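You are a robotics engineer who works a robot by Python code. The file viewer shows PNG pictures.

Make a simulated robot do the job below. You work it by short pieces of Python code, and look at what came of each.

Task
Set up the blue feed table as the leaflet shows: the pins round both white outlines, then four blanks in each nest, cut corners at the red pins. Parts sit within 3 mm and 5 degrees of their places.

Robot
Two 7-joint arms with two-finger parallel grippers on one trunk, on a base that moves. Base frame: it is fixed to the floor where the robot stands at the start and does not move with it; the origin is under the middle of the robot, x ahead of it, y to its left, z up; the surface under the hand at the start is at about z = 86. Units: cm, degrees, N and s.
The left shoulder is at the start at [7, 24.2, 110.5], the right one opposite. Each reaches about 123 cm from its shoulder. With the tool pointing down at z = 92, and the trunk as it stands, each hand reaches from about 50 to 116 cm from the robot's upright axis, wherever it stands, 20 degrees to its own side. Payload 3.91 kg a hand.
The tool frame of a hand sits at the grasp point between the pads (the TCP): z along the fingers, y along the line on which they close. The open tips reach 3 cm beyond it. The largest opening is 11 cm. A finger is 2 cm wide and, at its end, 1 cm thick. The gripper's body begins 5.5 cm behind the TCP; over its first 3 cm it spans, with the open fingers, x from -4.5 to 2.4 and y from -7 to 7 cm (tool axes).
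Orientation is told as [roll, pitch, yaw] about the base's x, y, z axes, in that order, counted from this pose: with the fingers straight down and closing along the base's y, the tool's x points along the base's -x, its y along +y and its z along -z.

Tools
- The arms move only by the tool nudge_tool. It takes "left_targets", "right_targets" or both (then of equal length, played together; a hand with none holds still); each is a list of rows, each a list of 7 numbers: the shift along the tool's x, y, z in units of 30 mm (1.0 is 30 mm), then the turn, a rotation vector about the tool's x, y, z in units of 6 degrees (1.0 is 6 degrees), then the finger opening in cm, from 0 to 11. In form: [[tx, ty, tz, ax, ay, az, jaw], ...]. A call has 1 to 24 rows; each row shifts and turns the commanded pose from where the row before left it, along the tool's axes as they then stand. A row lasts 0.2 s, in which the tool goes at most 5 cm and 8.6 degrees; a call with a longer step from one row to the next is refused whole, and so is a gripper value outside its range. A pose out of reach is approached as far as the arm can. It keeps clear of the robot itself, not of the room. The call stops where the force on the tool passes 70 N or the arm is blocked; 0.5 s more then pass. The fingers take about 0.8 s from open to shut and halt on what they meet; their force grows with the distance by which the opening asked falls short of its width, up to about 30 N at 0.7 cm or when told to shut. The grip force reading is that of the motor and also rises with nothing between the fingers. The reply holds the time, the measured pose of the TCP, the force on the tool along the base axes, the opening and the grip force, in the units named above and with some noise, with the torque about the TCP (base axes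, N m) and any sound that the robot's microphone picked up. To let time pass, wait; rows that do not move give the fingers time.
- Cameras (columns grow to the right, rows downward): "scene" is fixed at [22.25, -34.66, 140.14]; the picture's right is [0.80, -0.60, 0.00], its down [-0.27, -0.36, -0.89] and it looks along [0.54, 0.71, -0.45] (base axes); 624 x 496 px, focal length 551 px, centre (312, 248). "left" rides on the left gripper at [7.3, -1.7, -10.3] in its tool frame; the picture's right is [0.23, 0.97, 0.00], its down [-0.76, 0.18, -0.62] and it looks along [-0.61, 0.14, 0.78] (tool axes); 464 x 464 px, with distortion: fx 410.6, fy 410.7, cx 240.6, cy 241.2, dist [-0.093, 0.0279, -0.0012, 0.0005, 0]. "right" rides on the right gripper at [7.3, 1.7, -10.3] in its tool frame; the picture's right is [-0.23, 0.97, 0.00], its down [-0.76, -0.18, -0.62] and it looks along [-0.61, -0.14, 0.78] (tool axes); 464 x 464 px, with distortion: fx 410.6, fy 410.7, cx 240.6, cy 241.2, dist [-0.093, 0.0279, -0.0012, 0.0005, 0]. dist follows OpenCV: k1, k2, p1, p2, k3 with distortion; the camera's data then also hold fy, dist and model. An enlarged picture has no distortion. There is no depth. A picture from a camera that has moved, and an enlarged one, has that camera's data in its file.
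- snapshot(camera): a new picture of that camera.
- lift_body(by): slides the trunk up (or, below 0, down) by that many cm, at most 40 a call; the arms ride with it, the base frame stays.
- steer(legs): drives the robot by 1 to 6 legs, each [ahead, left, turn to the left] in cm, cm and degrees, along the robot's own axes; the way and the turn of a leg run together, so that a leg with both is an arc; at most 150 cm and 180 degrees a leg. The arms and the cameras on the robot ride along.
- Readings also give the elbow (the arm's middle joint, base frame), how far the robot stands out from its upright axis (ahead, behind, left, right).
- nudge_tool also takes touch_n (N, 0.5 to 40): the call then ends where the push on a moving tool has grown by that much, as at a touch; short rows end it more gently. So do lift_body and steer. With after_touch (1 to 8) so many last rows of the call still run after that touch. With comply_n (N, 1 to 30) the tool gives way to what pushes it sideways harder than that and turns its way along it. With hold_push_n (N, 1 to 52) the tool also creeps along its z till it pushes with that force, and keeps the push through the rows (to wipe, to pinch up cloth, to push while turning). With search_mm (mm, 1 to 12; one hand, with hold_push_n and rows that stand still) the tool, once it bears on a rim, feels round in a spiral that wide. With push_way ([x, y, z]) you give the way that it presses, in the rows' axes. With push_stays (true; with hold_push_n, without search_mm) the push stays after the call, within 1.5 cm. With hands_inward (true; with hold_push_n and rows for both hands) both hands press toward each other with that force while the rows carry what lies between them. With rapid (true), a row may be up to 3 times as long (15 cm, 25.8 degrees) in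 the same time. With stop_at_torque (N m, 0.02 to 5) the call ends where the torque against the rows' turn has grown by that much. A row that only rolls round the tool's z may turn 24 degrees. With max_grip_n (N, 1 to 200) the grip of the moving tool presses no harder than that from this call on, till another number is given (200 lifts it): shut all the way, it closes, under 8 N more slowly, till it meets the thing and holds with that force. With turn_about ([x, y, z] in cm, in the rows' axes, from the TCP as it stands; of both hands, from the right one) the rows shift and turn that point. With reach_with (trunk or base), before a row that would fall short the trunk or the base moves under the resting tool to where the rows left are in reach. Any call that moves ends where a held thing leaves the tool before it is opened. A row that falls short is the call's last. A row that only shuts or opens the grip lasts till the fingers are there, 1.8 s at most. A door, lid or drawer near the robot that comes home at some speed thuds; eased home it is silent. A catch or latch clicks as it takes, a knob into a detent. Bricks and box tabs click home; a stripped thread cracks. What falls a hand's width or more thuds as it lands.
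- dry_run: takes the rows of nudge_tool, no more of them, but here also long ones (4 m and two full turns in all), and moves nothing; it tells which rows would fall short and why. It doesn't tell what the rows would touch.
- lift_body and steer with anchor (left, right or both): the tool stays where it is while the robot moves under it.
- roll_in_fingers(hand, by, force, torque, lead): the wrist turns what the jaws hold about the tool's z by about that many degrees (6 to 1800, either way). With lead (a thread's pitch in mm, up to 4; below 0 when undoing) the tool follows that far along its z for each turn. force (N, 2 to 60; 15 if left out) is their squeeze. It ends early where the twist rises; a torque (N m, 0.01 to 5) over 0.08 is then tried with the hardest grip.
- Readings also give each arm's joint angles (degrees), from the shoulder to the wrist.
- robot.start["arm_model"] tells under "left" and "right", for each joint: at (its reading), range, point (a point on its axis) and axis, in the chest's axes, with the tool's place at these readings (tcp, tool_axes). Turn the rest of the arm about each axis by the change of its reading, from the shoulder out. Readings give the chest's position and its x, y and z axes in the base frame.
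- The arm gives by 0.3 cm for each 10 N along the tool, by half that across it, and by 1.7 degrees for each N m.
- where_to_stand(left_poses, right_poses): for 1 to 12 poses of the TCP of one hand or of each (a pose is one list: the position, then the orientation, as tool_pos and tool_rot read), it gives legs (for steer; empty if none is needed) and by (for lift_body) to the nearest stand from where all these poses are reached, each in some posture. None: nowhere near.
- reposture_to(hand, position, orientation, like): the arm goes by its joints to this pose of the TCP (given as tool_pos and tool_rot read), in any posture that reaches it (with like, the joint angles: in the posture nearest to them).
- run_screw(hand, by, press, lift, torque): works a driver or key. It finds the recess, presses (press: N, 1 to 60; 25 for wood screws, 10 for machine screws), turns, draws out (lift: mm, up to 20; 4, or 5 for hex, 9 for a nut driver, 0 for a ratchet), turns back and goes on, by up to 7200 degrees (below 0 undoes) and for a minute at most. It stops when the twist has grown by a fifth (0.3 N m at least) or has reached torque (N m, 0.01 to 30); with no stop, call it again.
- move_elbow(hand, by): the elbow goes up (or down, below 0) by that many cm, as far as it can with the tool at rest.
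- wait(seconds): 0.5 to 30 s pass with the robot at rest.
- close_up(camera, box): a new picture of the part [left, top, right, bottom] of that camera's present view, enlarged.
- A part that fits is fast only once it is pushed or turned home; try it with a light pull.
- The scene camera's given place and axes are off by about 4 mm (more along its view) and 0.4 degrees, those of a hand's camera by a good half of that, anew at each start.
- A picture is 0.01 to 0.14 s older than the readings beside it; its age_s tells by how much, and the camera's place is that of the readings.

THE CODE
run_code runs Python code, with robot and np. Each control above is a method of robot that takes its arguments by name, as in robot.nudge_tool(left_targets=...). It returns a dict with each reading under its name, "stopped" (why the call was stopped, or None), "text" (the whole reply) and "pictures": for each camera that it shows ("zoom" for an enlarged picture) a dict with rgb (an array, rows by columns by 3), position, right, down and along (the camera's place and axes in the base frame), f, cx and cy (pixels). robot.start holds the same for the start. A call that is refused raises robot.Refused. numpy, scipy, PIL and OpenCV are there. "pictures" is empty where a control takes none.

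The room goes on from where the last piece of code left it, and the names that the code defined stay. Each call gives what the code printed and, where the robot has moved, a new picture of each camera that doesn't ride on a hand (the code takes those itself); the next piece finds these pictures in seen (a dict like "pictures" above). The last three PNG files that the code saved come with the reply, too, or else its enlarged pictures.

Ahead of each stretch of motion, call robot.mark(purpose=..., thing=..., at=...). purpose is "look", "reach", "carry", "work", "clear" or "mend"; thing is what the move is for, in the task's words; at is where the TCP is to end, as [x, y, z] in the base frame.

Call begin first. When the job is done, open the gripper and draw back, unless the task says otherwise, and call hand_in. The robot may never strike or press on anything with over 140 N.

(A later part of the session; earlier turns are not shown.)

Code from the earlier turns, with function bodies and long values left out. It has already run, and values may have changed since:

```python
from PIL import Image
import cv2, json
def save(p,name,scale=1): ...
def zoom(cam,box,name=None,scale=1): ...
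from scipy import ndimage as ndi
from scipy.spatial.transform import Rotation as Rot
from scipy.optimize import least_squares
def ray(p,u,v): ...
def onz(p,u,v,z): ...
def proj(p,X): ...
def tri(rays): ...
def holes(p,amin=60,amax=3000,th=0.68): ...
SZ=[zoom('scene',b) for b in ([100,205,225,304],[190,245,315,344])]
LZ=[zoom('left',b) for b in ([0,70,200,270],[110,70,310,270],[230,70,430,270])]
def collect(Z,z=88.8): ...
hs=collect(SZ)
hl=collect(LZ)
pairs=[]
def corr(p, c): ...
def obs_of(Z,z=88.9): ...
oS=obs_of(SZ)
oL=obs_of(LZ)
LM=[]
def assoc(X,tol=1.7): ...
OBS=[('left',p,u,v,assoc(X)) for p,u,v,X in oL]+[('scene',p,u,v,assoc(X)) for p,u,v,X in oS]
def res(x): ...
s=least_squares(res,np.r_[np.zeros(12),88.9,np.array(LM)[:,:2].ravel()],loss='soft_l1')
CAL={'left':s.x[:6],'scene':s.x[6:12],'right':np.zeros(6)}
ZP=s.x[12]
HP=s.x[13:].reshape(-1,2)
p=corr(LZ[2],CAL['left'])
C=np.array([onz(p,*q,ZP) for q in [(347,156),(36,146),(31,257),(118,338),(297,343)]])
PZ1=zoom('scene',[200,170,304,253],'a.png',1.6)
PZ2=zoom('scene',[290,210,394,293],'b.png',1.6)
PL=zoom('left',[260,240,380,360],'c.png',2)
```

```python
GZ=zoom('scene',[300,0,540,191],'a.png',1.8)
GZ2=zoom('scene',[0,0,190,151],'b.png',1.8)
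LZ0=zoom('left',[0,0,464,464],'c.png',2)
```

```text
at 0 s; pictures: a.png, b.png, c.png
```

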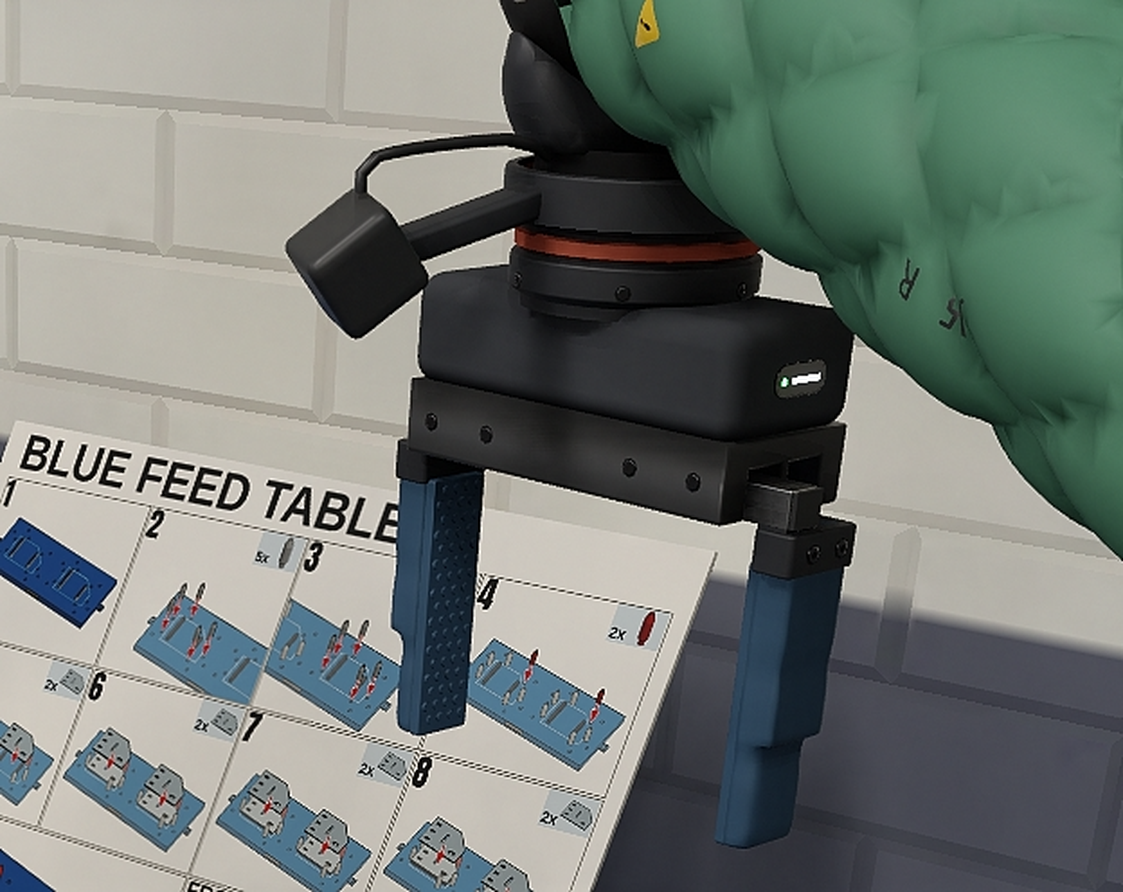

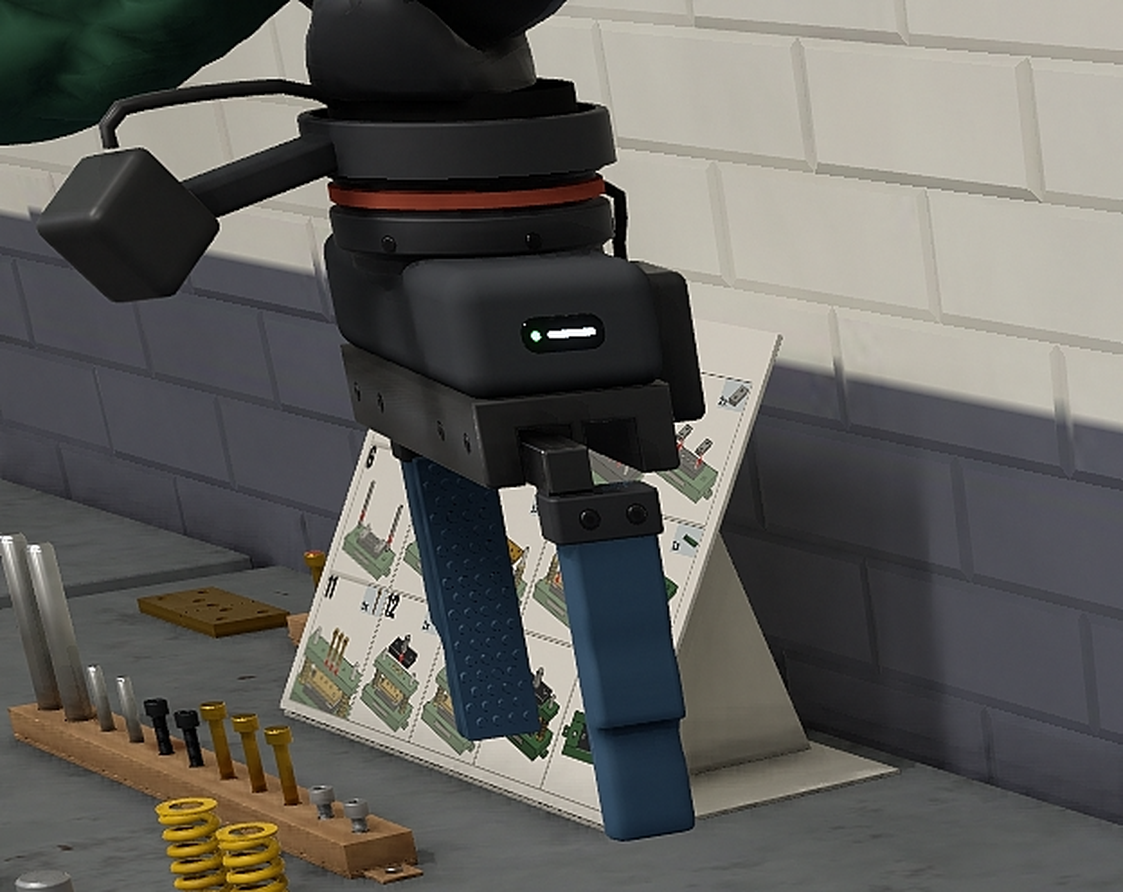

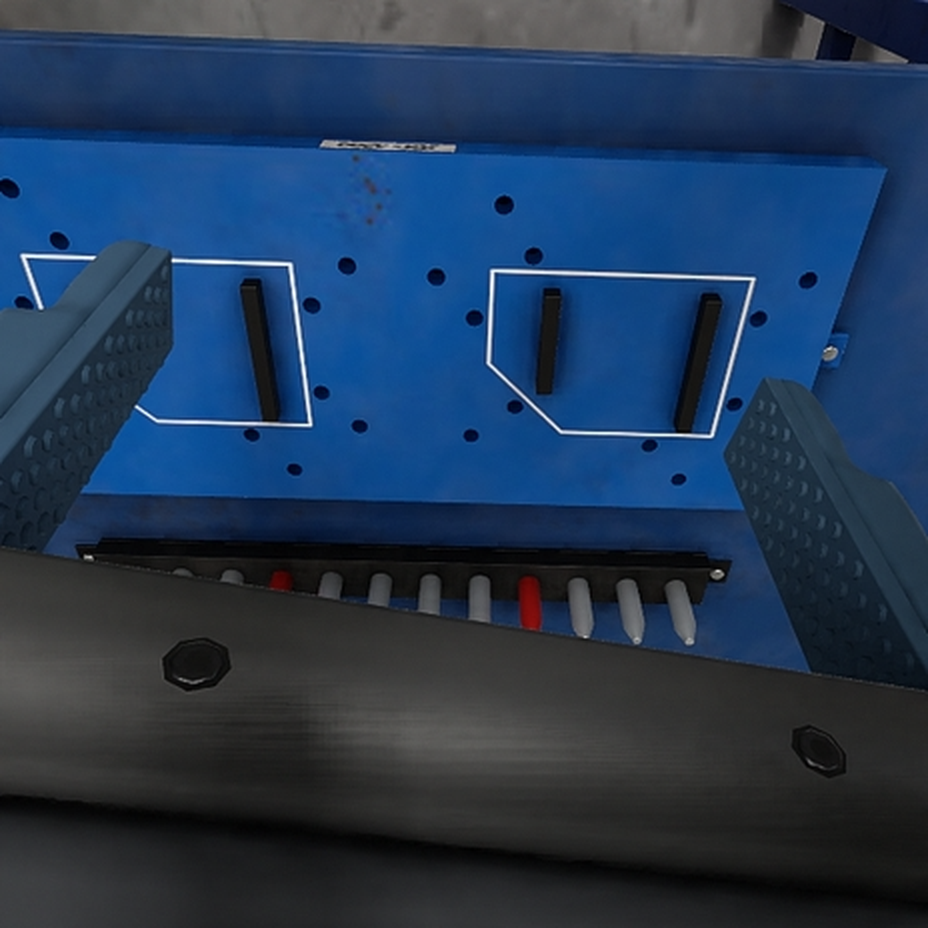

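```python
cS=lambda p:corr(p,CAL['scene']); cL=lambda p:corr(p,CAL['left'])
def onplane(p,u,v,P0,n):
    o,d=ray(p,u,v); return o+d*((np.array(P0)-o)@n)/(d@n)
print('tip1',tri([ray(cS(PZ1),190/1.6,177/1.6),ray(cL(PL),680/2,651/2)]))
print('tip2',tri([ray(cS(PZ1),292/1.6,215/1.6),ray(cL(PL),472/2,647/2)]))
print('rack top corner',tri([ray(cS(PZ1),83/1.6,379/1.6),ray(cL(PL),766/2,360/2)]))
print('rack bottom corner',tri([ray(cS(PZ1),89/1.6,450/1.6),ray(cL(PL),747/2,292/2)]))
tips=[(PZ1,190,177),(PZ1,292,215),(PZ1,397,255),(PZ1,507,296),(PZ1,619,338),(PZ1,737,382),(PZ1,859,427),(PZ2,126,93),(PZ2,258,143),(PZ2,395,193),(PZ2,538,247),(PZ2,687,302)]
T=np.array([onz(cS(p),u/1.6,v/1.6,94.3) for p,u,v in tips]);print(T,np.linalg.norm(np.diff(T,axis=0),axis=1))
S0=cS(robot.start['pictures']['scene'])
print('leaflet base',onz(cS(PZ1),616/1.6,328/1.6,86),onz(S0,402,256,86))
print('plate corners',[onz(cL(LZ0),u/2,v/2,ZP) for u,v in [(887,169),(0,139),(745,510),(90,494)]])
print('table edge',[onz(cL(LZ0),u/2,v/2,86) for u,v in [(900,72),(20,40)]])
print('plate scene',[onz(S0,u,v,ZP) for u,v in [(87,248),(180,214),(262,353)]])
# gripper rail of the right hand
Rt=np.array(robot.start['right_tool_pos'])
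for u,v in [(412,378),(728,442),(720,524),(420,300),(745,335),(722,845),(750,848)]:
    print(onplane(cS(GZ),u/1.8,v/1.8,Rt+[-2.4,0,0],np.array([1,0,0]))-Rt, onplane(cS(GZ),u/1.8,v/1.8,Rt+[-1,0,0],np.array([1,0,0]))-Rt)
BZ=zoom('scene',[325,260,565,451],'a.png',2)
RZ=zoom('right',[0,0,350,350],'b.png',2.5)
```

```text
tip1 (array([79.298, 74.821, 93.715]), [np.float64(0.001022875955340309), np.float64(0.0010228759553764708)])
tip2 (array([80.049, 71.138, 93.704]), [np.float64(0.0012636772735591132), np.float64(0.0012636772735662707)])
rack top corner (array([76.911, 76.796, 88.25 ]), [np.float64(0.018229132607358933), np.float64(0.018229132607336964)])
rack bottom corner (array([76.984, 76.928, 86.255]), [np.float64(0.001849216165894167), np.float64(0.001849216165884752)])
[[78.588 73.446 94.3  ]
 [79.315 69.784 94.3  ]
 [80.01  66.095 94.3  ]
 [80.74  62.415 94.3  ]
 [81.449 58.789 94.3  ]
 [82.177 55.119 94.3  ]
 [82.918 51.486 94.3  ]
 [83.622 47.772 94.3  ]
 [84.324 44.083 94.3  ]
 [85.081 40.477 94.3  ]
 [85.787 36.795 94.3  ]
 [86.529 33.159 94.3  ]] [3.734 3.753 3.751 3.695 3.742 3.707 3.78  3.755 3.685 3.748 3.711]
leaflet base [92.335 76.27  86.   ] [100.283  35.207  86.   ]
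plate corners [array([47.294, 73.819, 88.445]), array([56.178, 28.9  , 88.445]), array([70.688, 76.68 , 88.445]), array([79.622, 31.504, 88.445])]
table edge [array([43.219, 73.223, 86.   ]), array([51.905, 29.332, 86.   ])]
plate scene [array([47.268, 73.316, 88.445]), array([70.167, 78.042, 88.445]), array([57.357, 22.614, 88.445])]
[-2.4    5.581  7.484] [-1.     6.982  7.13 ]
[-2.4   -5.345  7.579] [-1.    -4.241  7.228]
[-2.4   -5.408  5.599] [-1.    -4.305  5.195]
[-2.4    5.476  9.544] [-1.     6.873  9.247]
[-2.4   -5.46  10.108] [-1.    -4.358  9.826]
[-2.4   -6.722 -2.388] [-1.    -5.655 -3.009]
[-2.4   -7.598 -2.21 ] [-1.    -6.555 -2.826]
at 0 s; pictures: a.png, b.png
```

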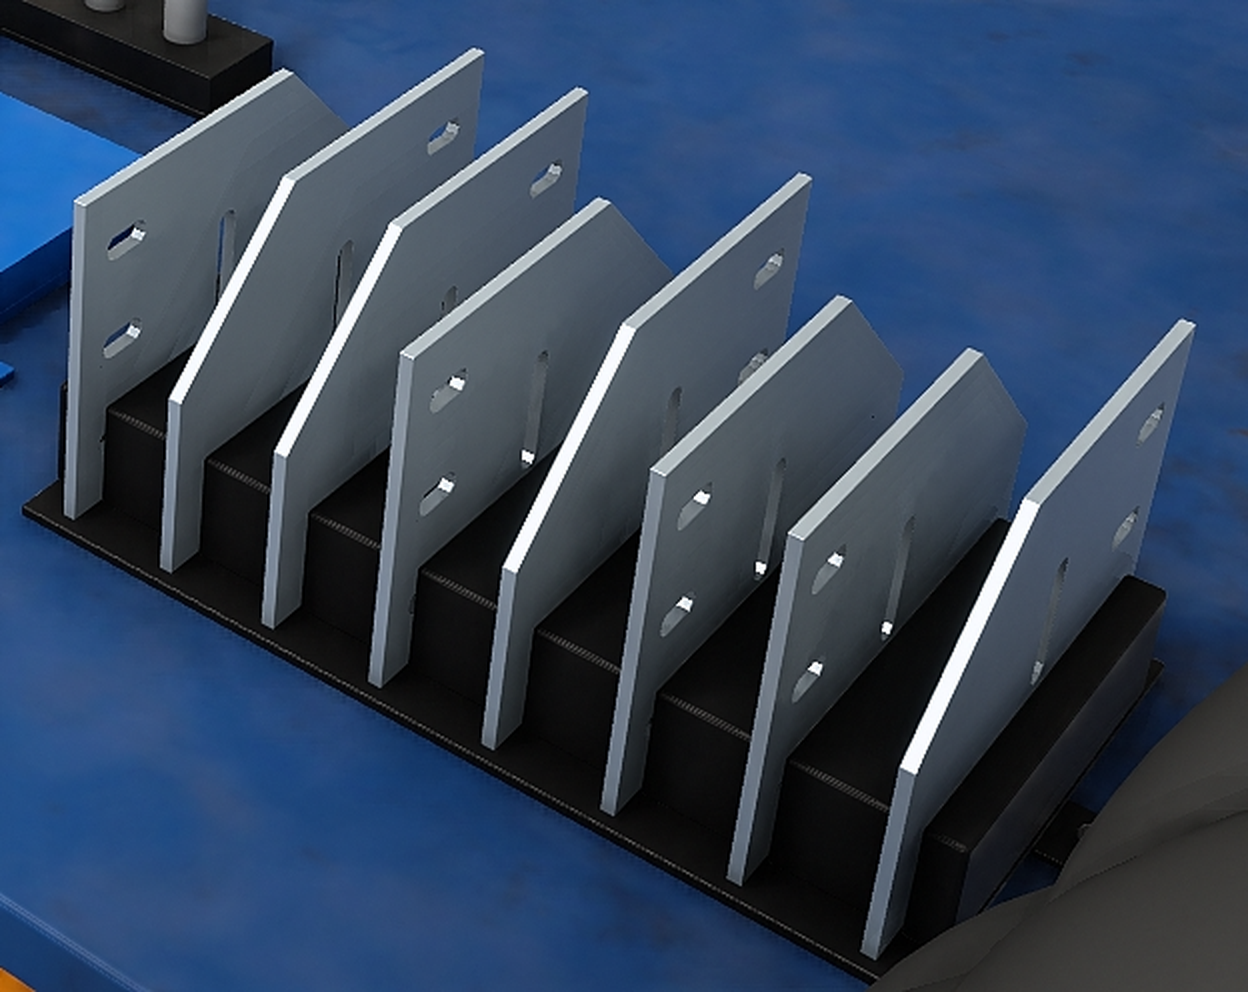

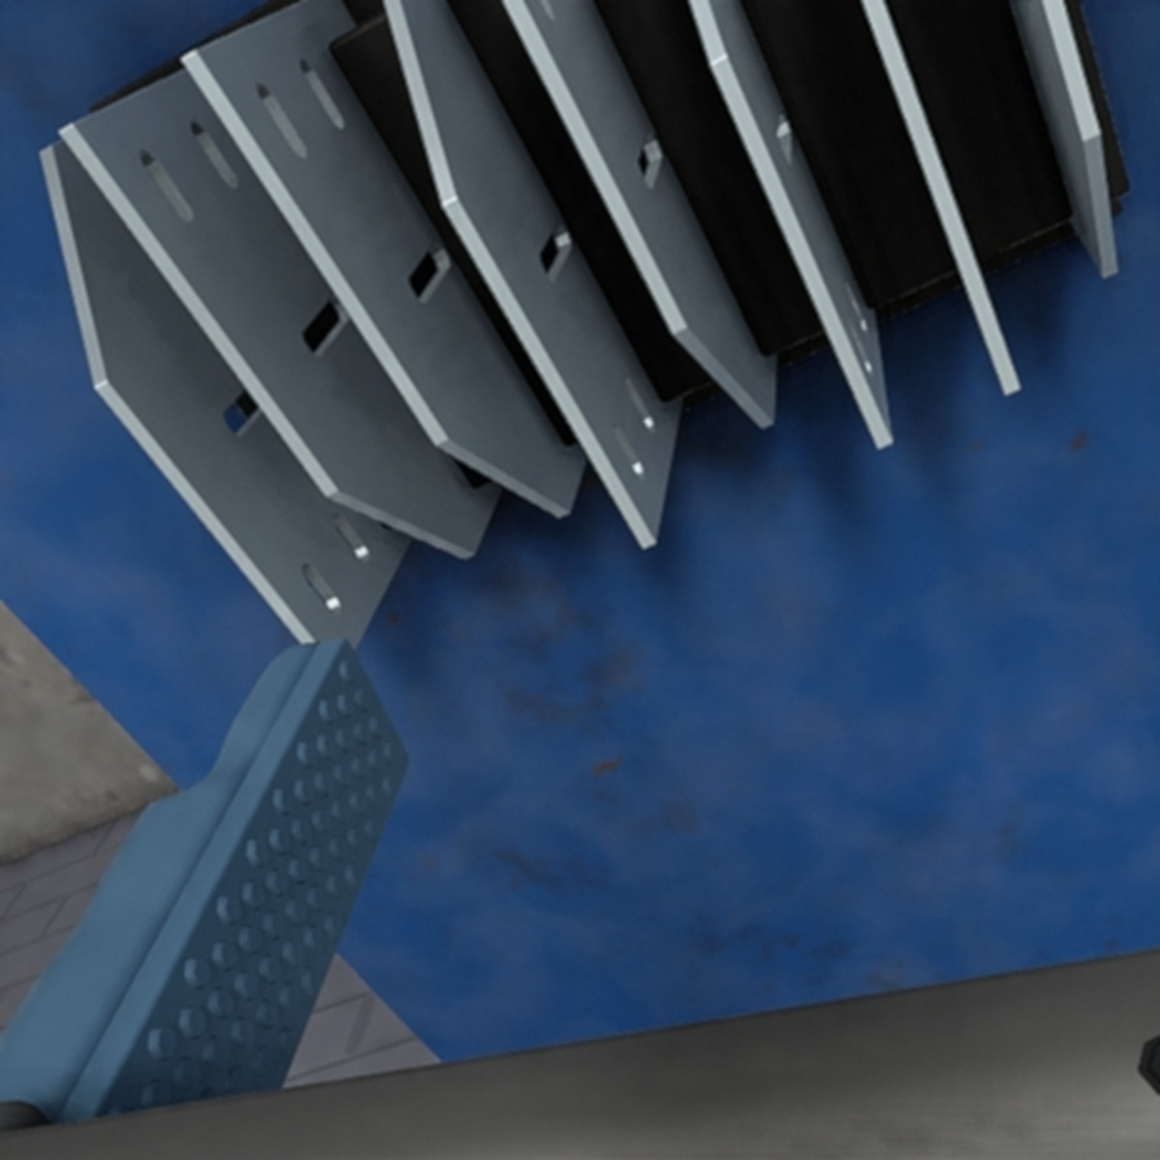

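```python
R0=np.diag([-1.,1,-1])
def Rof(rpy): return Rot.from_euler('xyz',rpy,degrees=True).as_matrix()@R0
def rpy(R): return Rot.from_matrix(R@R0).as_euler('xyz',degrees=True)
rs=[robot.snapshot(camera='left') for i in range(8)]
print(rs[0].keys()); print(rs[0]['text'])
print(np.array([np.r_[r['pictures']['left']['position'],r['pictures']['left']['along']] for r in rs]))
print(robot.dry_run(left_targets=[[0,0,0,0,0,0,11]]))
```

```text
dict_keys(['stopped', 'text', 'taken', 'pictures'])
taken
[[ 40.03   50.36  130.44    0.606   0.141  -0.782]
 [ 40.03   50.36  130.44    0.606   0.141  -0.782]
 [ 40.03   50.36  130.44    0.606   0.141  -0.782]
 [ 40.03   50.36  130.44    0.606   0.141  -0.782]
 [ 40.03   50.36  130.44    0.606   0.141  -0.782]
 [ 40.03   50.36  130.44    0.606   0.141  -0.782]
 [ 40.03   50.36  130.44    0.606   0.141  -0.782]
 [ 40.03   50.36  130.44    0.606   0.141  -0.782]]
{'stopped': None, 'text': 'every row is in reach', 'every row is in reach': '', 'pictures': {}}
at 0 s; pictures: scene
```

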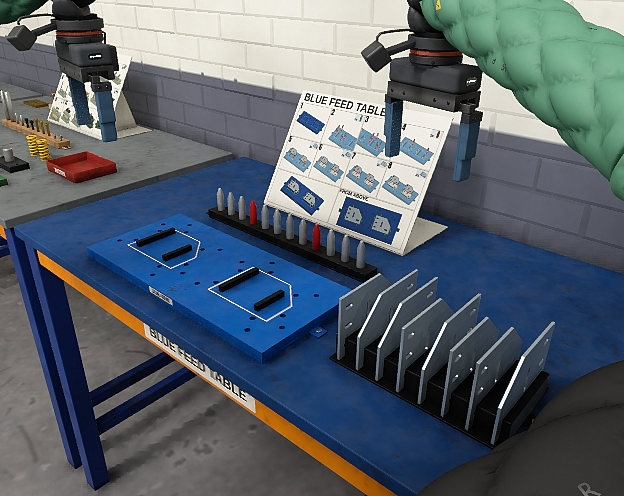

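```python
from scipy.spatial.transform import Slerp
from scipy.interpolate import PchipInterpolator
CMD={h:[np.array(robot.start[h+'_tool_pos'],float),Rof([0,0,0]),11.0] for h in ('left','right')}
LAST=robot.start; LOG=[]
def rows_from(h,poses,start=None):
    p,R,_=start or CMD[h]; out=[]
    for q,Q,j in poses:
        out.append([*map(float,R.T@(q-p)/3),*map(float,np.degrees(Rot.from_matrix(R.T@Q).as_rotvec())/6),float(np.clip(j,0,11))]); p,R=q,Q
    return out
def dense(start,wps,r=3.0,n=40):
    # polyline through waypoints (pos,R,jaw), corners rounded by quadratic Beziers
    W=[start]+list(wps)
    def lerp(a,b,t):
        d=Rot.from_matrix(a[1].T@b[1]).as_rotvec()
        return [a[0]+(b[0]-a[0])*t,a[1]@Rot.from_rotvec(d*t).as_matrix(),a[2]+(b[2]-a[2])*t]
    rr=list(r) if np.ndim(r) else [r]*(len(W)-2)
    Ls=[max(np.linalg.norm(W[i+1][0]-W[i][0]),1e-6) for i in range(len(W)-1)]
    out=[W[0]];cur=W[0]
    for i in range(1,len(W)-1):
        fa=min(rr[i-1]/Ls[i-1],0.5 if i>1 else 0.95); fb=min(rr[i-1]/Ls[i],0.5 if i<len(W)-2 else 0.95)
        a=lerp(W[i],W[i-1],fa); b=lerp(W[i],W[i+1],fb)
        out+=[lerp(cur,a,t) for t in np.linspace(0,1,n)[1:]]
        out+=[lerp(lerp(a,W[i],t),lerp(W[i],b,t),t) for t in np.linspace(0,1,n)[1:]]
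        cur=b
    out+=[lerp(cur,W[-1],t) for t in np.linspace(0,1,n)[1:]]
    return out,lerp
def plan(start,wps,r=3.0,v=4.0,w=7.5,n=None,ease=(True,True)):
    D,lerp=dense(start,wps,r)
    ds=[max(np.linalg.norm(b[0]-a[0])/v,np.degrees(Rot.from_matrix(a[1].T@b[1]).magnitude())/w,1e-9) for a,b in zip(D[:-1],D[1:])]
    s=np.r_[0,np.cumsum(ds)]; S=s[-1]
    def prof(n):
        k=np.ones(n)
        for i,f in enumerate([0.3,0.65]):
            if i<n:
                if ease[0]: k[i]=min(k[i],f)
                if ease[1]: k[n-1-i]=min(k[n-1-i],f)
        return k
    if n is None:
        n=1
        while prof(n).sum()<S: n+=1
    k=prof(n); t=np.cumsum(k)/k.sum()*S; out=[]
    for x in t:
        i=min(np.searchsorted(s,x),len(D)-1); i=max(i,1)
        out.append(lerp(D[i-1],D[i],min(1,(x-s[i-1])/(s[i]-s[i-1]))))
    out[-1]=[np.array(wps[-1][0],float),wps[-1][1],wps[-1][2]]
    return out
def show(r,hs=('left',)):
    for h in hs:
        print(h,'t',r['clock'],'pos',r[h+'_tool_pos'],'rot',r[h+'_tool_rot'],'err',np.array(r[h+'_tool_pos'])-CMD[h][0],'F',r[h+'_wrist_force'],'M',r[h+'_moment'],'w',r[h+'_grip_width'],'gf',r[h+'_finger_force'],'q',r[h+'_joint angles'],'stop:',r['stopped'])
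def run(left=None,right=None,quiet=False,**kw):
    global LAST
    P={h:x for h,x in (('left',left),('right',right)) if x}
    n=max(len(x) for x in P.values())
    for h in P: P[h]=P[h]+[P[h][-1]]*(n-len(P[h]))
    nc=-(-n//24); cuts=np.linspace(0,n,nc+1).round().astype(int)
    for a,b in zip(cuts[:-1],cuts[1:]):
        r=robot.nudge_tool(**{h+'_targets':rows_from(h,P[h][a:b]) for h in P},**kw); LAST=r
        for h in P:
            if r['stopped']: CMD[h]=[np.array(r[h+'_tool_pos'],float),CMD[h][1] if np.allclose(CMD[h][1],P[h][b-1][1]) else Rof(r[h+'_tool_rot']),P[h][b-1][2]]
            else: CMD[h]=list(P[h][b-1])
        LOG.append((r,{h:list(CMD[h]) for h in CMD}))
        if r['stopped']: print('STOP',r['text']); break
    if not quiet: show(r,P.keys())
    return r
def dry(left=None,right=None):
    return robot.dry_run(**{h+'_targets':rows_from(h,x) for h,x in (('left',left),('right',right)) if x})['text']
YAW=11.15
U=np.array([np.sin(np.radians(YAW)),-np.cos(np.radians(YAW)),0]); V=np.array([np.cos(np.radians(YAW)),np.sin(np.radians(YAW)),0]); Z=np.array([0,0,1.])
RP=Rof([0,0,YAW-90])
PINS=np.array([onz(cS(p),u/1.6,v/1.6,93.71) for p,u,v in tips]); print(PINS)
P=lambda xy,z:np.array([xy[0],xy[1],z],float)
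print(dry(left=[[P(PINS[0],101),RP,4],[P(PINS[0],93),RP,4],[P(HP[15],93),RP,4],[P(PINS[11],93),RP,4],[P(HP[0],93),RP,4]]))
def Rblank(u,v): # left tool holding the front edge: z=v, y=-n, x=u
    n=np.cross(u,v); return np.array([u,-n,v]).T
th=np.radians(15); vt=V*np.cos(th)-Z*np.sin(th)
for o in ([54.45,69.69,0],[59.5,44.2,0]):
    q=np.array(o)+7*U-1*V+93*Z
    print(q,rpy(Rblank(U,vt)),dry(left=[[P(q,110),RP,4],[P(q,105),Rblank(U,vt),4],[q,Rblank(U,vt),4]]))
```

```text
[[79.303 74.832 93.71 ]
 [80.04  71.122 93.71 ]
 [80.743 67.386 93.71 ]
 [81.483 63.66  93.71 ]
 [82.201 59.987 93.71 ]
 [82.938 56.27  93.71 ]
 [83.688 52.591 93.71 ]
 [84.402 48.829 93.71 ]
 [85.113 45.093 93.71 ]
 [85.88  41.44  93.71 ]
 [86.594 37.711 93.71 ]
 [87.345 34.029 93.71 ]]
every row is in reach
[54.823 62.629 93.   ] [-75.     0.   101.15] every row is in reach
[59.873 37.139 93.   ] [-75.     0.   101.15] left hand would fall short: row 2, 3 (row 2: joint 4 at its end (1 is at the shoulder); short by 1.2 cm and 40.0 degrees; the last pose is in reach with the trunk moved by 5.0 cm; with reach_with the robot looks for a place from which the rows are in reach)
at 0 s; pictures: scene
```

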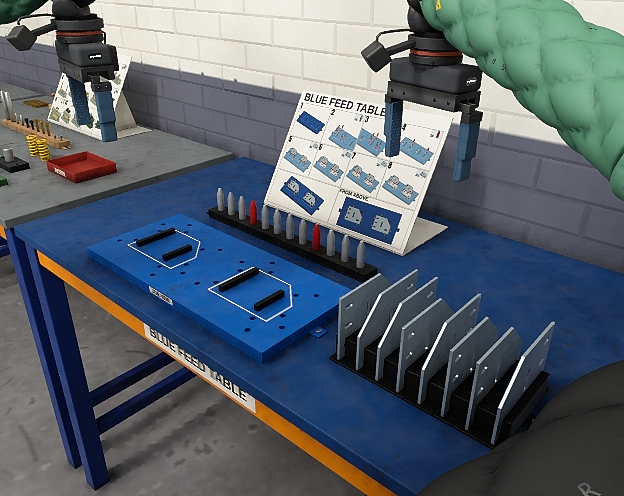

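```python
robot.mark(purpose='reach',thing='grey pin',at=[*map(float,P(PINS[0],93))])
full=plan(CMD['left'],[[P(PINS[0],104),RP,4.0],[P(PINS[0],99),RP,4.0]],r=5)
print(len(full))
k=8
r=run(left=full[:k])
V1=[zoom('left',b) for b in ([0,0,464,464],[0,0,240,240],[224,0,464,240],[0,150,240,390],[224,150,464,390])]
save(V1[0],'a.png',1.5)
r=run(left=full[k:])
V2=[zoom('left',b) for b in ([0,0,464,464],[0,0,240,240],[224,0,464,240],[130,120,330,320])]
save(V2[0],'b.png',1.5); save(V2[3],'c.png',2)
print(r['text'])
```

```text
14
left t 2.9 pos [67.74, 66.58, 109.91] rot [0.0, -0.2, -50.1] err [ 0.005 -0.039  0.032] F [-0.2, -0.4, 0.0] M [0.01, -0.03, 0.0] w 6.48 gf 0.1 q [-17.8, 112.6, 19.3, 95.9, 111.1, -87.4, -37.4] stop: None
left t 5.5 pos [79.24, 74.57, 99.08] rot [-0.3, 0.0, -78.8] err [-0.063 -0.262  0.08 ] F [-0.8, -0.2, -0.4] M [-0.02, 0.01, 0.02] w 3.96 gf 0.0 q [-44.2, 119.6, 28.1, 74.5, 115.7, -77.2, -79.2] stop: None
clock: 5.5
left_tool_pos: [79.24, 74.57, 99.08]
left_tool_rot: [-0.3, 0.0, -78.8]
left_wrist_force: [-0.8, -0.2, -0.4]
left_moment: [-0.02, 0.01, 0.02]
left_grip_width: 3.96
left_finger_force: 0.0
left_joint angles: [-44.2, 119.6, 28.1, 74.5, 115.7, -77.2, -79.2]
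left_elbow: [28.99, 70.2, 128.21]
right_tool_pos: [76.87, 11.36, 119.81]
right_tool_rot: [-0.2, 0.0, 0.0]
right_wrist_force: [0.1, -0.1, -0.4]
right_moment: [0.0, -0.03, -0.01]
right_grip_width: 11.03
right_finger_force: 0.1
right_joint angles: [103.4, 13.7, -76.4, 84.0, -78.6, 107.4, -106.5]
right_elbow: [58.86, -33.45, 123.66]
left joints allow a turn about the tool's z of: [90.0, -270.0]
trunk travel left (down, up): [-55.0, 39.0]
robot x, y, heading: [0.32, 0.16, 0.0]
stands out: [85.2, 27.0, 84.3, 41.7]
chest position: [1.14, 0.48, 110.43]
chest axes: [[0.9999, 0.0, -0.01], [0.0, 1.0, -0.0047], [0.01, 0.0047, 0.9999]]
at 6 s; pictures: scene, a.png, b.png, c.png
```

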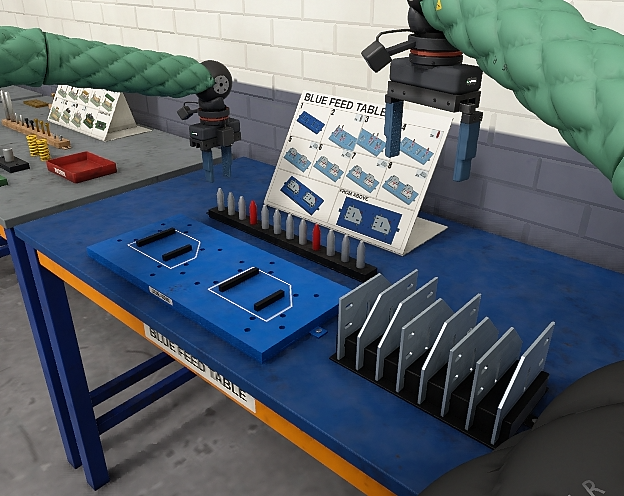

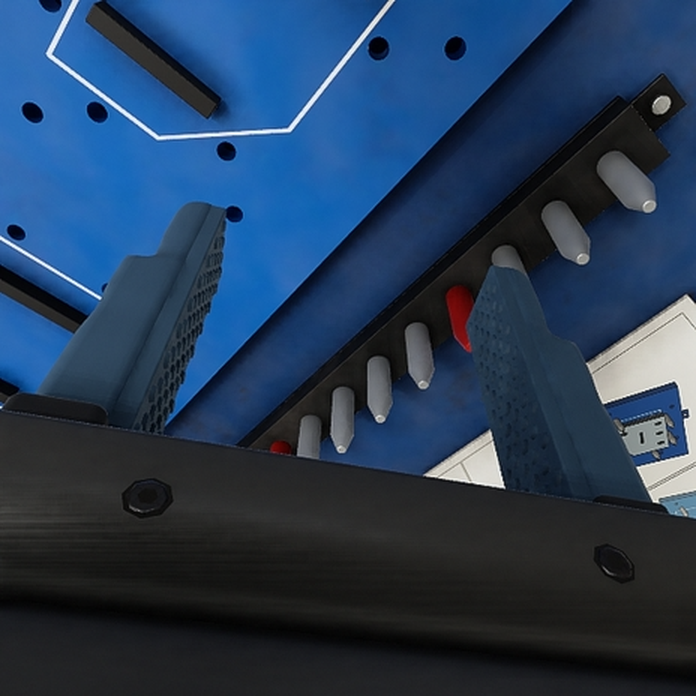

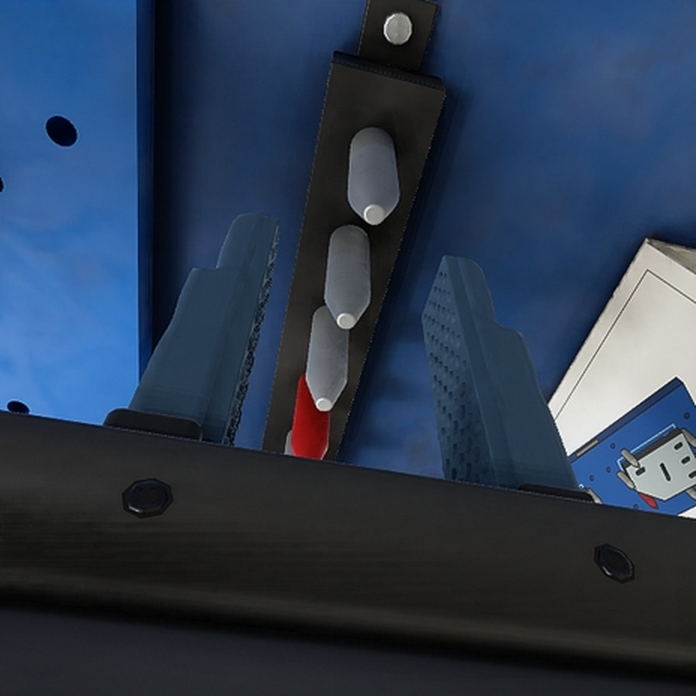

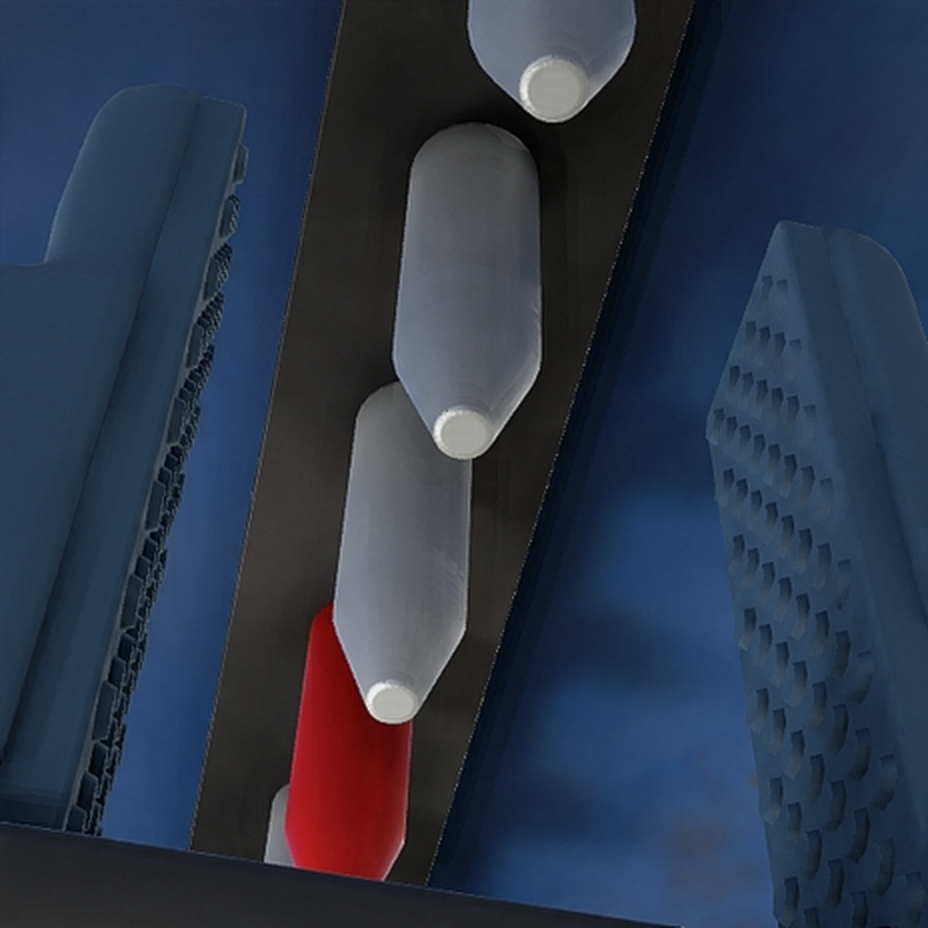

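```python
def cam_in_tool(p,r,h='left'):
    R=Rof(r[h+'_tool_rot']); return R.T@(p['position']-np.array(r[h+'_tool_pos'])), R.T@np.array([p['right'],p['down'],p['along']]).T
print(cam_in_tool(LZ0,robot.start)); print(cam_in_tool(V1[0],LOG[0][0])); print(cam_in_tool(V2[0],LOG[1][0]))
print([v['position'] for v in V1+V2])
def tipdet(p,X,rad=0.32):
    uv=proj(p,X); d=(X-p['position'])@p['along']; rp=rad*p['f']/d
    H,W=p['rgb'].shape[:2]; m=int(rp*3)+3
    x0,y0=int(uv[0])-m,int(uv[1])-m
    if x0<0 or y0<0 or x0+2*m>W or y0+2*m>H: return None
    c=p['rgb'][y0:y0+2*m,x0:x0+2*m].astype(np.float32)
    s=4; g=cv2.resize(c[...,0],None,fx=s,fy=s,interpolation=cv2.INTER_CUBIC)
    return c,x0,y0,rp
ims=[]
for p in [V1[2],V1[4],V1[3],V2[2],V2[3],PL]:
    for k,X in enumerate(PINS):
        t=tipdet(cL(p),X)
        if t: ims.append(cv2.resize(t[0].astype(np.uint8),(160,160),interpolation=cv2.INTER_CUBIC)); print(k,t[1:],end='; ')
while len(ims)%6: ims.append(ims[0]*0)
Image.fromarray(np.vstack([np.hstack(ims[i:i+6]) for i in range(0,len(ims),6)])).save('a.png')
for p in V1[1:]+V2[1:]:
    for pp,u,v,X in obs_of([cL(p)],ZP):
        k=np.argmin(np.linalg.norm(HP-X[:2],axis=1)); print(k,X[:2]-HP[k])
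```

```text
(array([  7.31,  -1.78, -10.2 ]), array([[ 0.228, -0.762, -0.606],
       [ 0.974,  0.179,  0.141],
       [ 0.001, -0.623,  0.782]]))
(array([  7.26 ,  -1.851, -10.395]), array([[ 0.225, -0.763, -0.606],
       [ 0.974,  0.174,  0.142],
       [-0.003, -0.623,  0.782]]))
(array([  7.475,  -1.714, -10.301]), array([[ 0.227, -0.762, -0.607],
       [ 0.974,  0.177,  0.143],
       [-0.001, -0.624,  0.782]]))
[array([ 61.64,  70.99, 120.28]), array([ 61.64,  70.99, 120.28]), array([ 61.64,  70.99, 120.28]), array([ 61.64,  70.99, 120.28]), array([ 61.64,  70.99, 120.28]), array([ 76.16,  81.58, 109.39]), array([ 76.16,  81.58, 109.39]), array([ 76.16,  81.58, 109.39]), array([ 76.16,  81.58, 109.39])]
0 (369, 240, np.float64(8.590040322541189)); 1 (285, 309, np.float64(8.084085972425418)); 2 (211, 370, np.float64(7.635993387158154)); 1 (289, 16, np.float64(8.197569367085345)); 2 (212, 78, np.float64(7.743186513769036)); 3 (146, 134, np.float64(7.3332947699342315)); 4 (85, 184, np.float64(6.970765234824655)); 5 (31, 229, np.float64(6.637672071841167)); 6 (416, 270, np.float64(6.289114778700031)); 7 (369, 307, np.float64(6.01400606667155)); 8 (327, 341, np.float64(5.7634604966117315)); 9 (290, 373, np.float64(5.5334099454564285)); 10 (255, 402, np.float64(5.3207457294779195)); 0 (206, 12, np.float64(17.788795211389647)); 1 (171, 186, np.float64(15.66656452975466)); 2 (141, 323, np.float64(13.992362094211568)); 0 (311, 296, np.float64(8.883130833253588)); 1 (206, 294, np.float64(8.89547051674604)); 2 (101, 291, np.float64(8.911646037937107)); 11 [-0.114  0.192]
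12 [-0.096  0.185]
3 [-0.118  0.163]
17 [-0.092  0.219]
18 [-0.075  0.216]
6 [ 4.602 -3.194]
18 [0.013 0.525]
at 6 s; pictures: a.png
```

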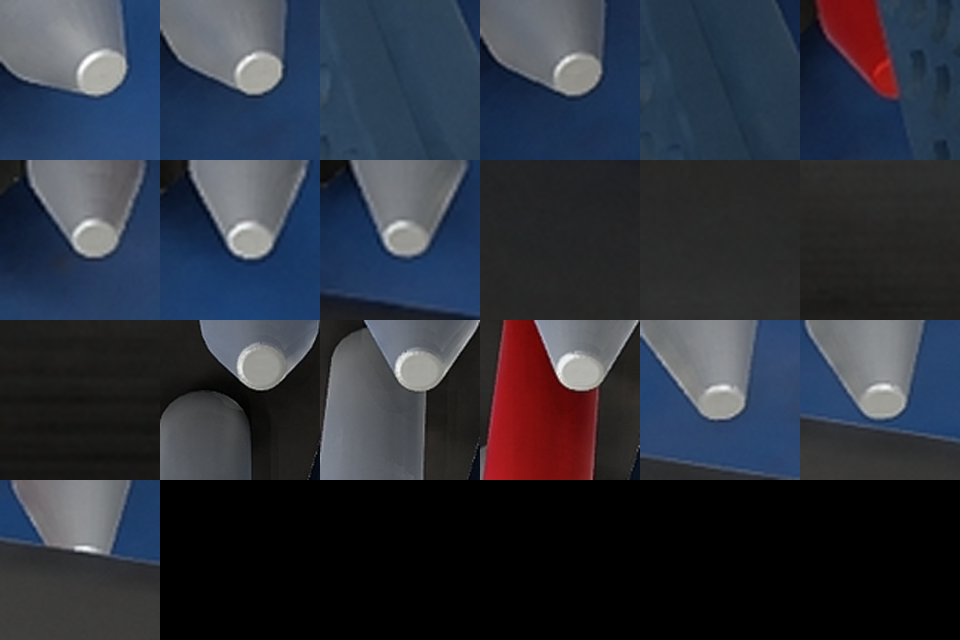

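```python
def tipfind(p,X,rad=0.3):
    t=tipdet(p,X,rad)
    if not t: return None
    c,x0,y0,rp=t; s=4
    c=cv2.resize(c,None,fx=s,fy=s,interpolation=cv2.INTER_CUBIC)
    g=c[...,0]-0.55*c[...,2]
    if c[...,1].max()<130: return None
    g=np.where(c[...,1]>0.6*c[...,0],g,0)
    gs=ndi.uniform_filter(g,int(rp*s)); iy,ix=np.unravel_index(gs.argmax(),gs.shape); top=gs.max()
    m=ndi.binary_fill_holes(ndi.binary_closing(g>0.8*top,iterations=3))
    k=int(rp*s*0.5); ker=cv2.getStructuringElement(cv2.MORPH_ELLIPSE,(2*k+1,2*k+1))
    m=cv2.morphologyEx(m.astype(np.uint8),cv2.MORPH_OPEN,ker)
    lab,n=ndi.label(m)
    if lab[iy,ix]==0: return None
    yy,xx=np.nonzero(lab==lab[iy,ix]); ev=np.sqrt(np.linalg.eigvalsh(np.cov(xx,yy)))*2/s/rp*rad
    if not 0.22<ev[1]<0.36 or ev[0]<0.15: return None
    return x0+(xx.mean()+.5)/s,y0+(yy.mean()+.5)/s,ev
OB=[dict(cam=c,p=p,u=u,v=v,kind='h',k=k,view=c+'0') for c,p,u,v,k in OBS]
def add_view(Vs,name,cam='left',pins=range(12),hole=True,skip=()):
    seen_=set()
    for p in Vs:
        q=corr(p,CAL[cam])
        if hole:
          for pp,u,v,X in obs_of([q],ZP):
            d=np.linalg.norm(HP-X[:2],axis=1); k=int(np.argmin(d))
            if d[k]<0.7 and ('h',k) not in seen_ and k not in skip: OB.append(dict(cam=cam,p=p,u=u,v=v,kind='h',k=k,view=name)); seen_.add(('h',k))
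        for k in pins:
            t=tipfind(q,PINS[k])
            if t and ('p',k) not in seen_: OB.append(dict(cam=cam,p=p,u=t[0],v=t[1],kind='p',k=k,view=name)); seen_.add(('p',k))
    print(name,sorted(seen_))
for k,(p,u,v) in enumerate(tips): OB.append(dict(cam='scene',p=p,u=u/1.6,v=v/1.6,kind='p',k=k,view='scene0',sig=0.8))
add_view([PL],'left0',pins=[0,1],hole=False)
add_view(V1[1:],'v1',pins=[0,1,4,5,6])
V2b=[zoom('left',b) for b in ([200,90,300,190],[180,170,280,290],[0,50,100,150],[0,220,100,320])]
add_view(V2b,'v2',pins=[0,1,2])
def BA(verbose=True):
    global CAL,ZP,HP,PINS,VD
    views=sorted({o['view'] for o in OB if o['cam']!='scene'}); nv=len(views)
    groups={}
    for o in OB: groups.setdefault(id(o['p']),[]).append(o)
    def unpack(x): return {'left':x[:6],'scene':x[6:12],'right':x[12:18]},x[18],x[19],x[20:68].reshape(-1,2),x[68:92].reshape(-1,2),x[92:].reshape(-1,6)
    def res(x):
        c,zp,zt,H,T,D=unpack(x); r=[]
        for g in groups.values():
            o=g[0]; cc=c[o['cam']]+(D[views.index(o['view'])] if o['cam']!='scene' else 0)
            X=np.array([[*H[o['k']],zp] if o['kind']=='h' else [*T[o['k']],zt] for o in g])
            r.append(((proj(corr(o['p'],cc),X)-[[o['u'],o['v']] for o in g])/np.array([[o.get('sig',0.5)] for o in g])).ravel())
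        r+=[x[:3]/0.2,x[3:6]/np.radians(0.2),x[6:9]/np.array([.3,.3,.5]),x[9:12]/np.radians(.3),x[12:15]/0.2,x[15:18]/np.radians(0.2),(D[:,:3]/0.015).ravel(),(D[:,3:]/np.radians(0.03)).ravel()]
        return np.concatenate(r)
    x0=np.r_[CAL['left'],CAL['scene'],CAL['right'],ZP,PINS[0,2],HP.ravel(),PINS[:,:2].ravel(),np.zeros(6*nv)]
    s=least_squares(res,x0,loss='soft_l1',x_scale='jac',max_nfev=40)
    CAL,ZP,zt,HP,T,D=unpack(s.x); PINS=np.c_[T,np.full(12,zt)]; VD=dict(zip(views,D))
    sd=np.sqrt(np.diag(np.linalg.inv(s.jac.T@s.jac)))
    if verbose:
        for c in CAL: print(c,CAL[c][:3],np.degrees(CAL[c][3:]))
        print('ZP',ZP,'ztip',zt,'rms',np.std(s.fun),'max',np.abs(s.fun).max(),'sd',sd[:3],sd[18:22])
        for v in VD: print(v,VD[v][:3],np.degrees(VD[v][3:]))
    return s
s=BA(); print(PINS,HP)
```

```text
left0 [('p', 0), ('p', 1)]
v1 [('h', 3), ('h', 11), ('h', 12), ('h', 17), ('h', 18), ('p', 0), ('p', 1), ('p', 4), ('p', 5), ('p', 6)]
v2 [('p', 0), ('p', 1)]
left [ 0.384 -0.054  0.11 ] [-0.09  -0.039  0.236]
scene [ 0.26  -0.445 -0.054] [-0.205  0.5   -0.173]
right [ 0.  0. -0.] [-0.  0. -0.]
ZP 88.2977279513208 ztip 93.59829767485184 rms 0.455852385133616 max 2.3548100164931043 sd [0.126 0.165 0.187] [0.232 0.227 0.084 0.065]
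left0 [-0.004  0.005 -0.009] [-0.028 -0.026  0.008]
v1 [ 0.017 -0.02   0.009] [ 0.066  0.064 -0.003]
v2 [-0.007  0.007  0.001] [-0.009 -0.009 -0.001]
[[79.723 75.312 93.598]
 [80.448 71.575 93.598]
 [81.133 67.786 93.598]
 [81.872 64.044 93.598]
 [82.613 60.347 93.598]
 [83.338 56.608 93.598]
 [84.059 52.883 93.598]
 [84.787 49.148 93.598]
 [85.497 45.394 93.598]
 [86.264 41.723 93.598]
 [86.977 37.975 93.598]
 [87.728 34.273 93.598]] [[61.287 31.577]
 [59.156 47.327]
 [65.744 29.154]
 [62.047 45.596]
 [67.949 46.745]
 [69.98  49.432]
 [72.254 42.568]
 [74.531 45.556]
 [53.838 55.17 ]
 [56.243 57.474]
 [58.683 52.377]
 [60.707 55.07 ]
 [66.228 58.96 ]
 [69.074 56.7  ]
 [54.118 73.219]
 [57.001 71.493]
 [62.889 72.659]
 [67.201 68.485]
 [69.473 71.478]
 [64.937 75.331]
 [71.272 33.053]
 [63.72  26.467]
 [58.868 29.263]
 [74.116 30.783]]
at 6 s; pictures: 055_zoom.png, 056_zoom.png, 057_zoom.png
```

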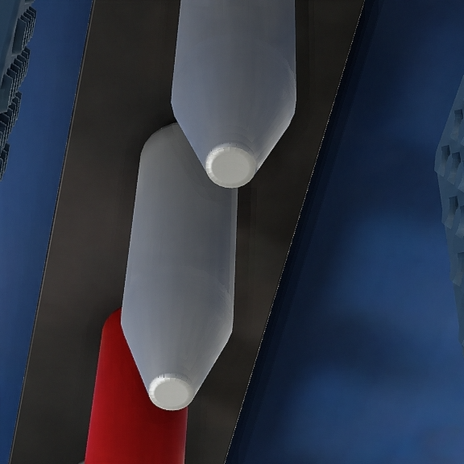

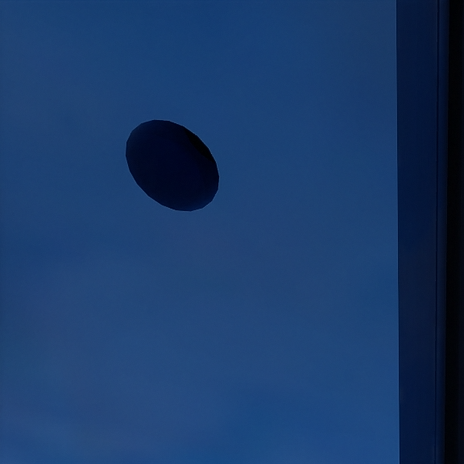

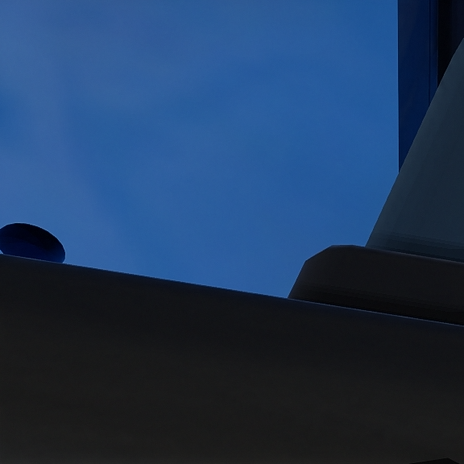

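```python
MP={'left':np.array([7.3,-1.7,-10.3]),'right':np.array([7.3,1.7,-10.3])}
MR={'left':np.mean([cam_in_tool(LZ0,robot.start)[1],cam_in_tool(V1[0],LOG[0][0])[1],cam_in_tool(V2[0],LOG[1][0])[1]],axis=0)}
def orth(R):
    a,_,b=np.linalg.svd(R); return a@b
MR['left']=orth(MR['left'])
# the mount has a level picture-right axis: make that exact
az=np.arctan2(0.2272,0.9738); el=np.arccos(0.7820)
rr=np.array([np.sin(az),np.cos(az),0]); al=np.array([-np.cos(az)*np.sin(el),np.sin(az)*np.sin(el),np.cos(el)])
print(MR['left'],np.array([rr,np.cross(al,rr),al]).T)
MR['left']=np.array([rr,np.cross(al,rr),al]).T
rr2=rr*[-1,1,1]; al2=al*[1,-1,1]; MR['right']=np.array([rr2,np.cross(al2,rr2),al2]).T
def toolcam(p,h,cal=True):
    q=dict(p); q['position']=MP[h]; q['right'],q['down'],q['along']=MR[h].T
    return corr(q,CAL[h]) if cal else q
def toolpose(p,h):
    R=orth(np.array([p['right'],p['down'],p['along']]).T)@MR[h].T
    return np.array(p['position'])-R@MP[h],R
print(toolpose(V2[0],'left')[0],CMD['left'][0],rpy(toolpose(V2[0],'left')[1]))
def overlay(p,pts,name,scale=2,segs=()):
    im=cv2.resize(np.ascontiguousarray(p['rgb']),None,fx=scale,fy=scale,interpolation=cv2.INTER_CUBIC)
    for X in pts:
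        u,v=proj(p,X)*scale; cv2.drawMarker(im,(int(u),int(v)),(255,255,0),cv2.MARKER_CROSS,10,1)
    for a,b in segs:
        A=proj(p,a)*scale-.5;B=proj(p,b)*scale-.5; cv2.line(im,tuple((A*16).astype(int)),tuple((B*16).astype(int)),(255,0,255),1,cv2.LINE_AA,4)
    if name: Image.fromarray(im).save(name)
    return im
def fsegs(w):
    S=[]
    for s in (-1,1):
        y=s*w/2; c=[[1,y,-4],[1,y,3],[-1,y,3],[-1,y,-4]]; S+=list(zip(c[:-1],c[1:]))
    return S
overlay(toolcam(V2[3],'left'),[],'a.png',2,fsegs(3.98))
overlay(toolcam(LZ0,'left'),[],'b.png',2,fsegs(11)+[([2.4,-5.5,-5.5],[2.4,5.5,-5.5]),([2.4,-5.5,-7.5],[2.4,5.5,-7.5])])
for u,v in [(196,664),(818,751)]: print(onplane(toolcam(LZ0,'left'),u/2,v/2,[2.5,0,0],np.array([1,0,0])))
```

```text
[[ 0.227 -0.762 -0.607]
 [ 0.974  0.177  0.142]
 [-0.001 -0.623  0.782]] [[ 0.227 -0.762 -0.607]
 [ 0.974  0.178  0.142]
 [ 0.    -0.623  0.782]]
[79.206 74.741 99.084] [79.303 74.832 99.   ] [ -0.218  -0.003 -78.812]
[ 2.5   -2.311 -6.631]
[ 2.5    2.579 -6.65 ]
at 6 s; pictures: a.png, b.png
```

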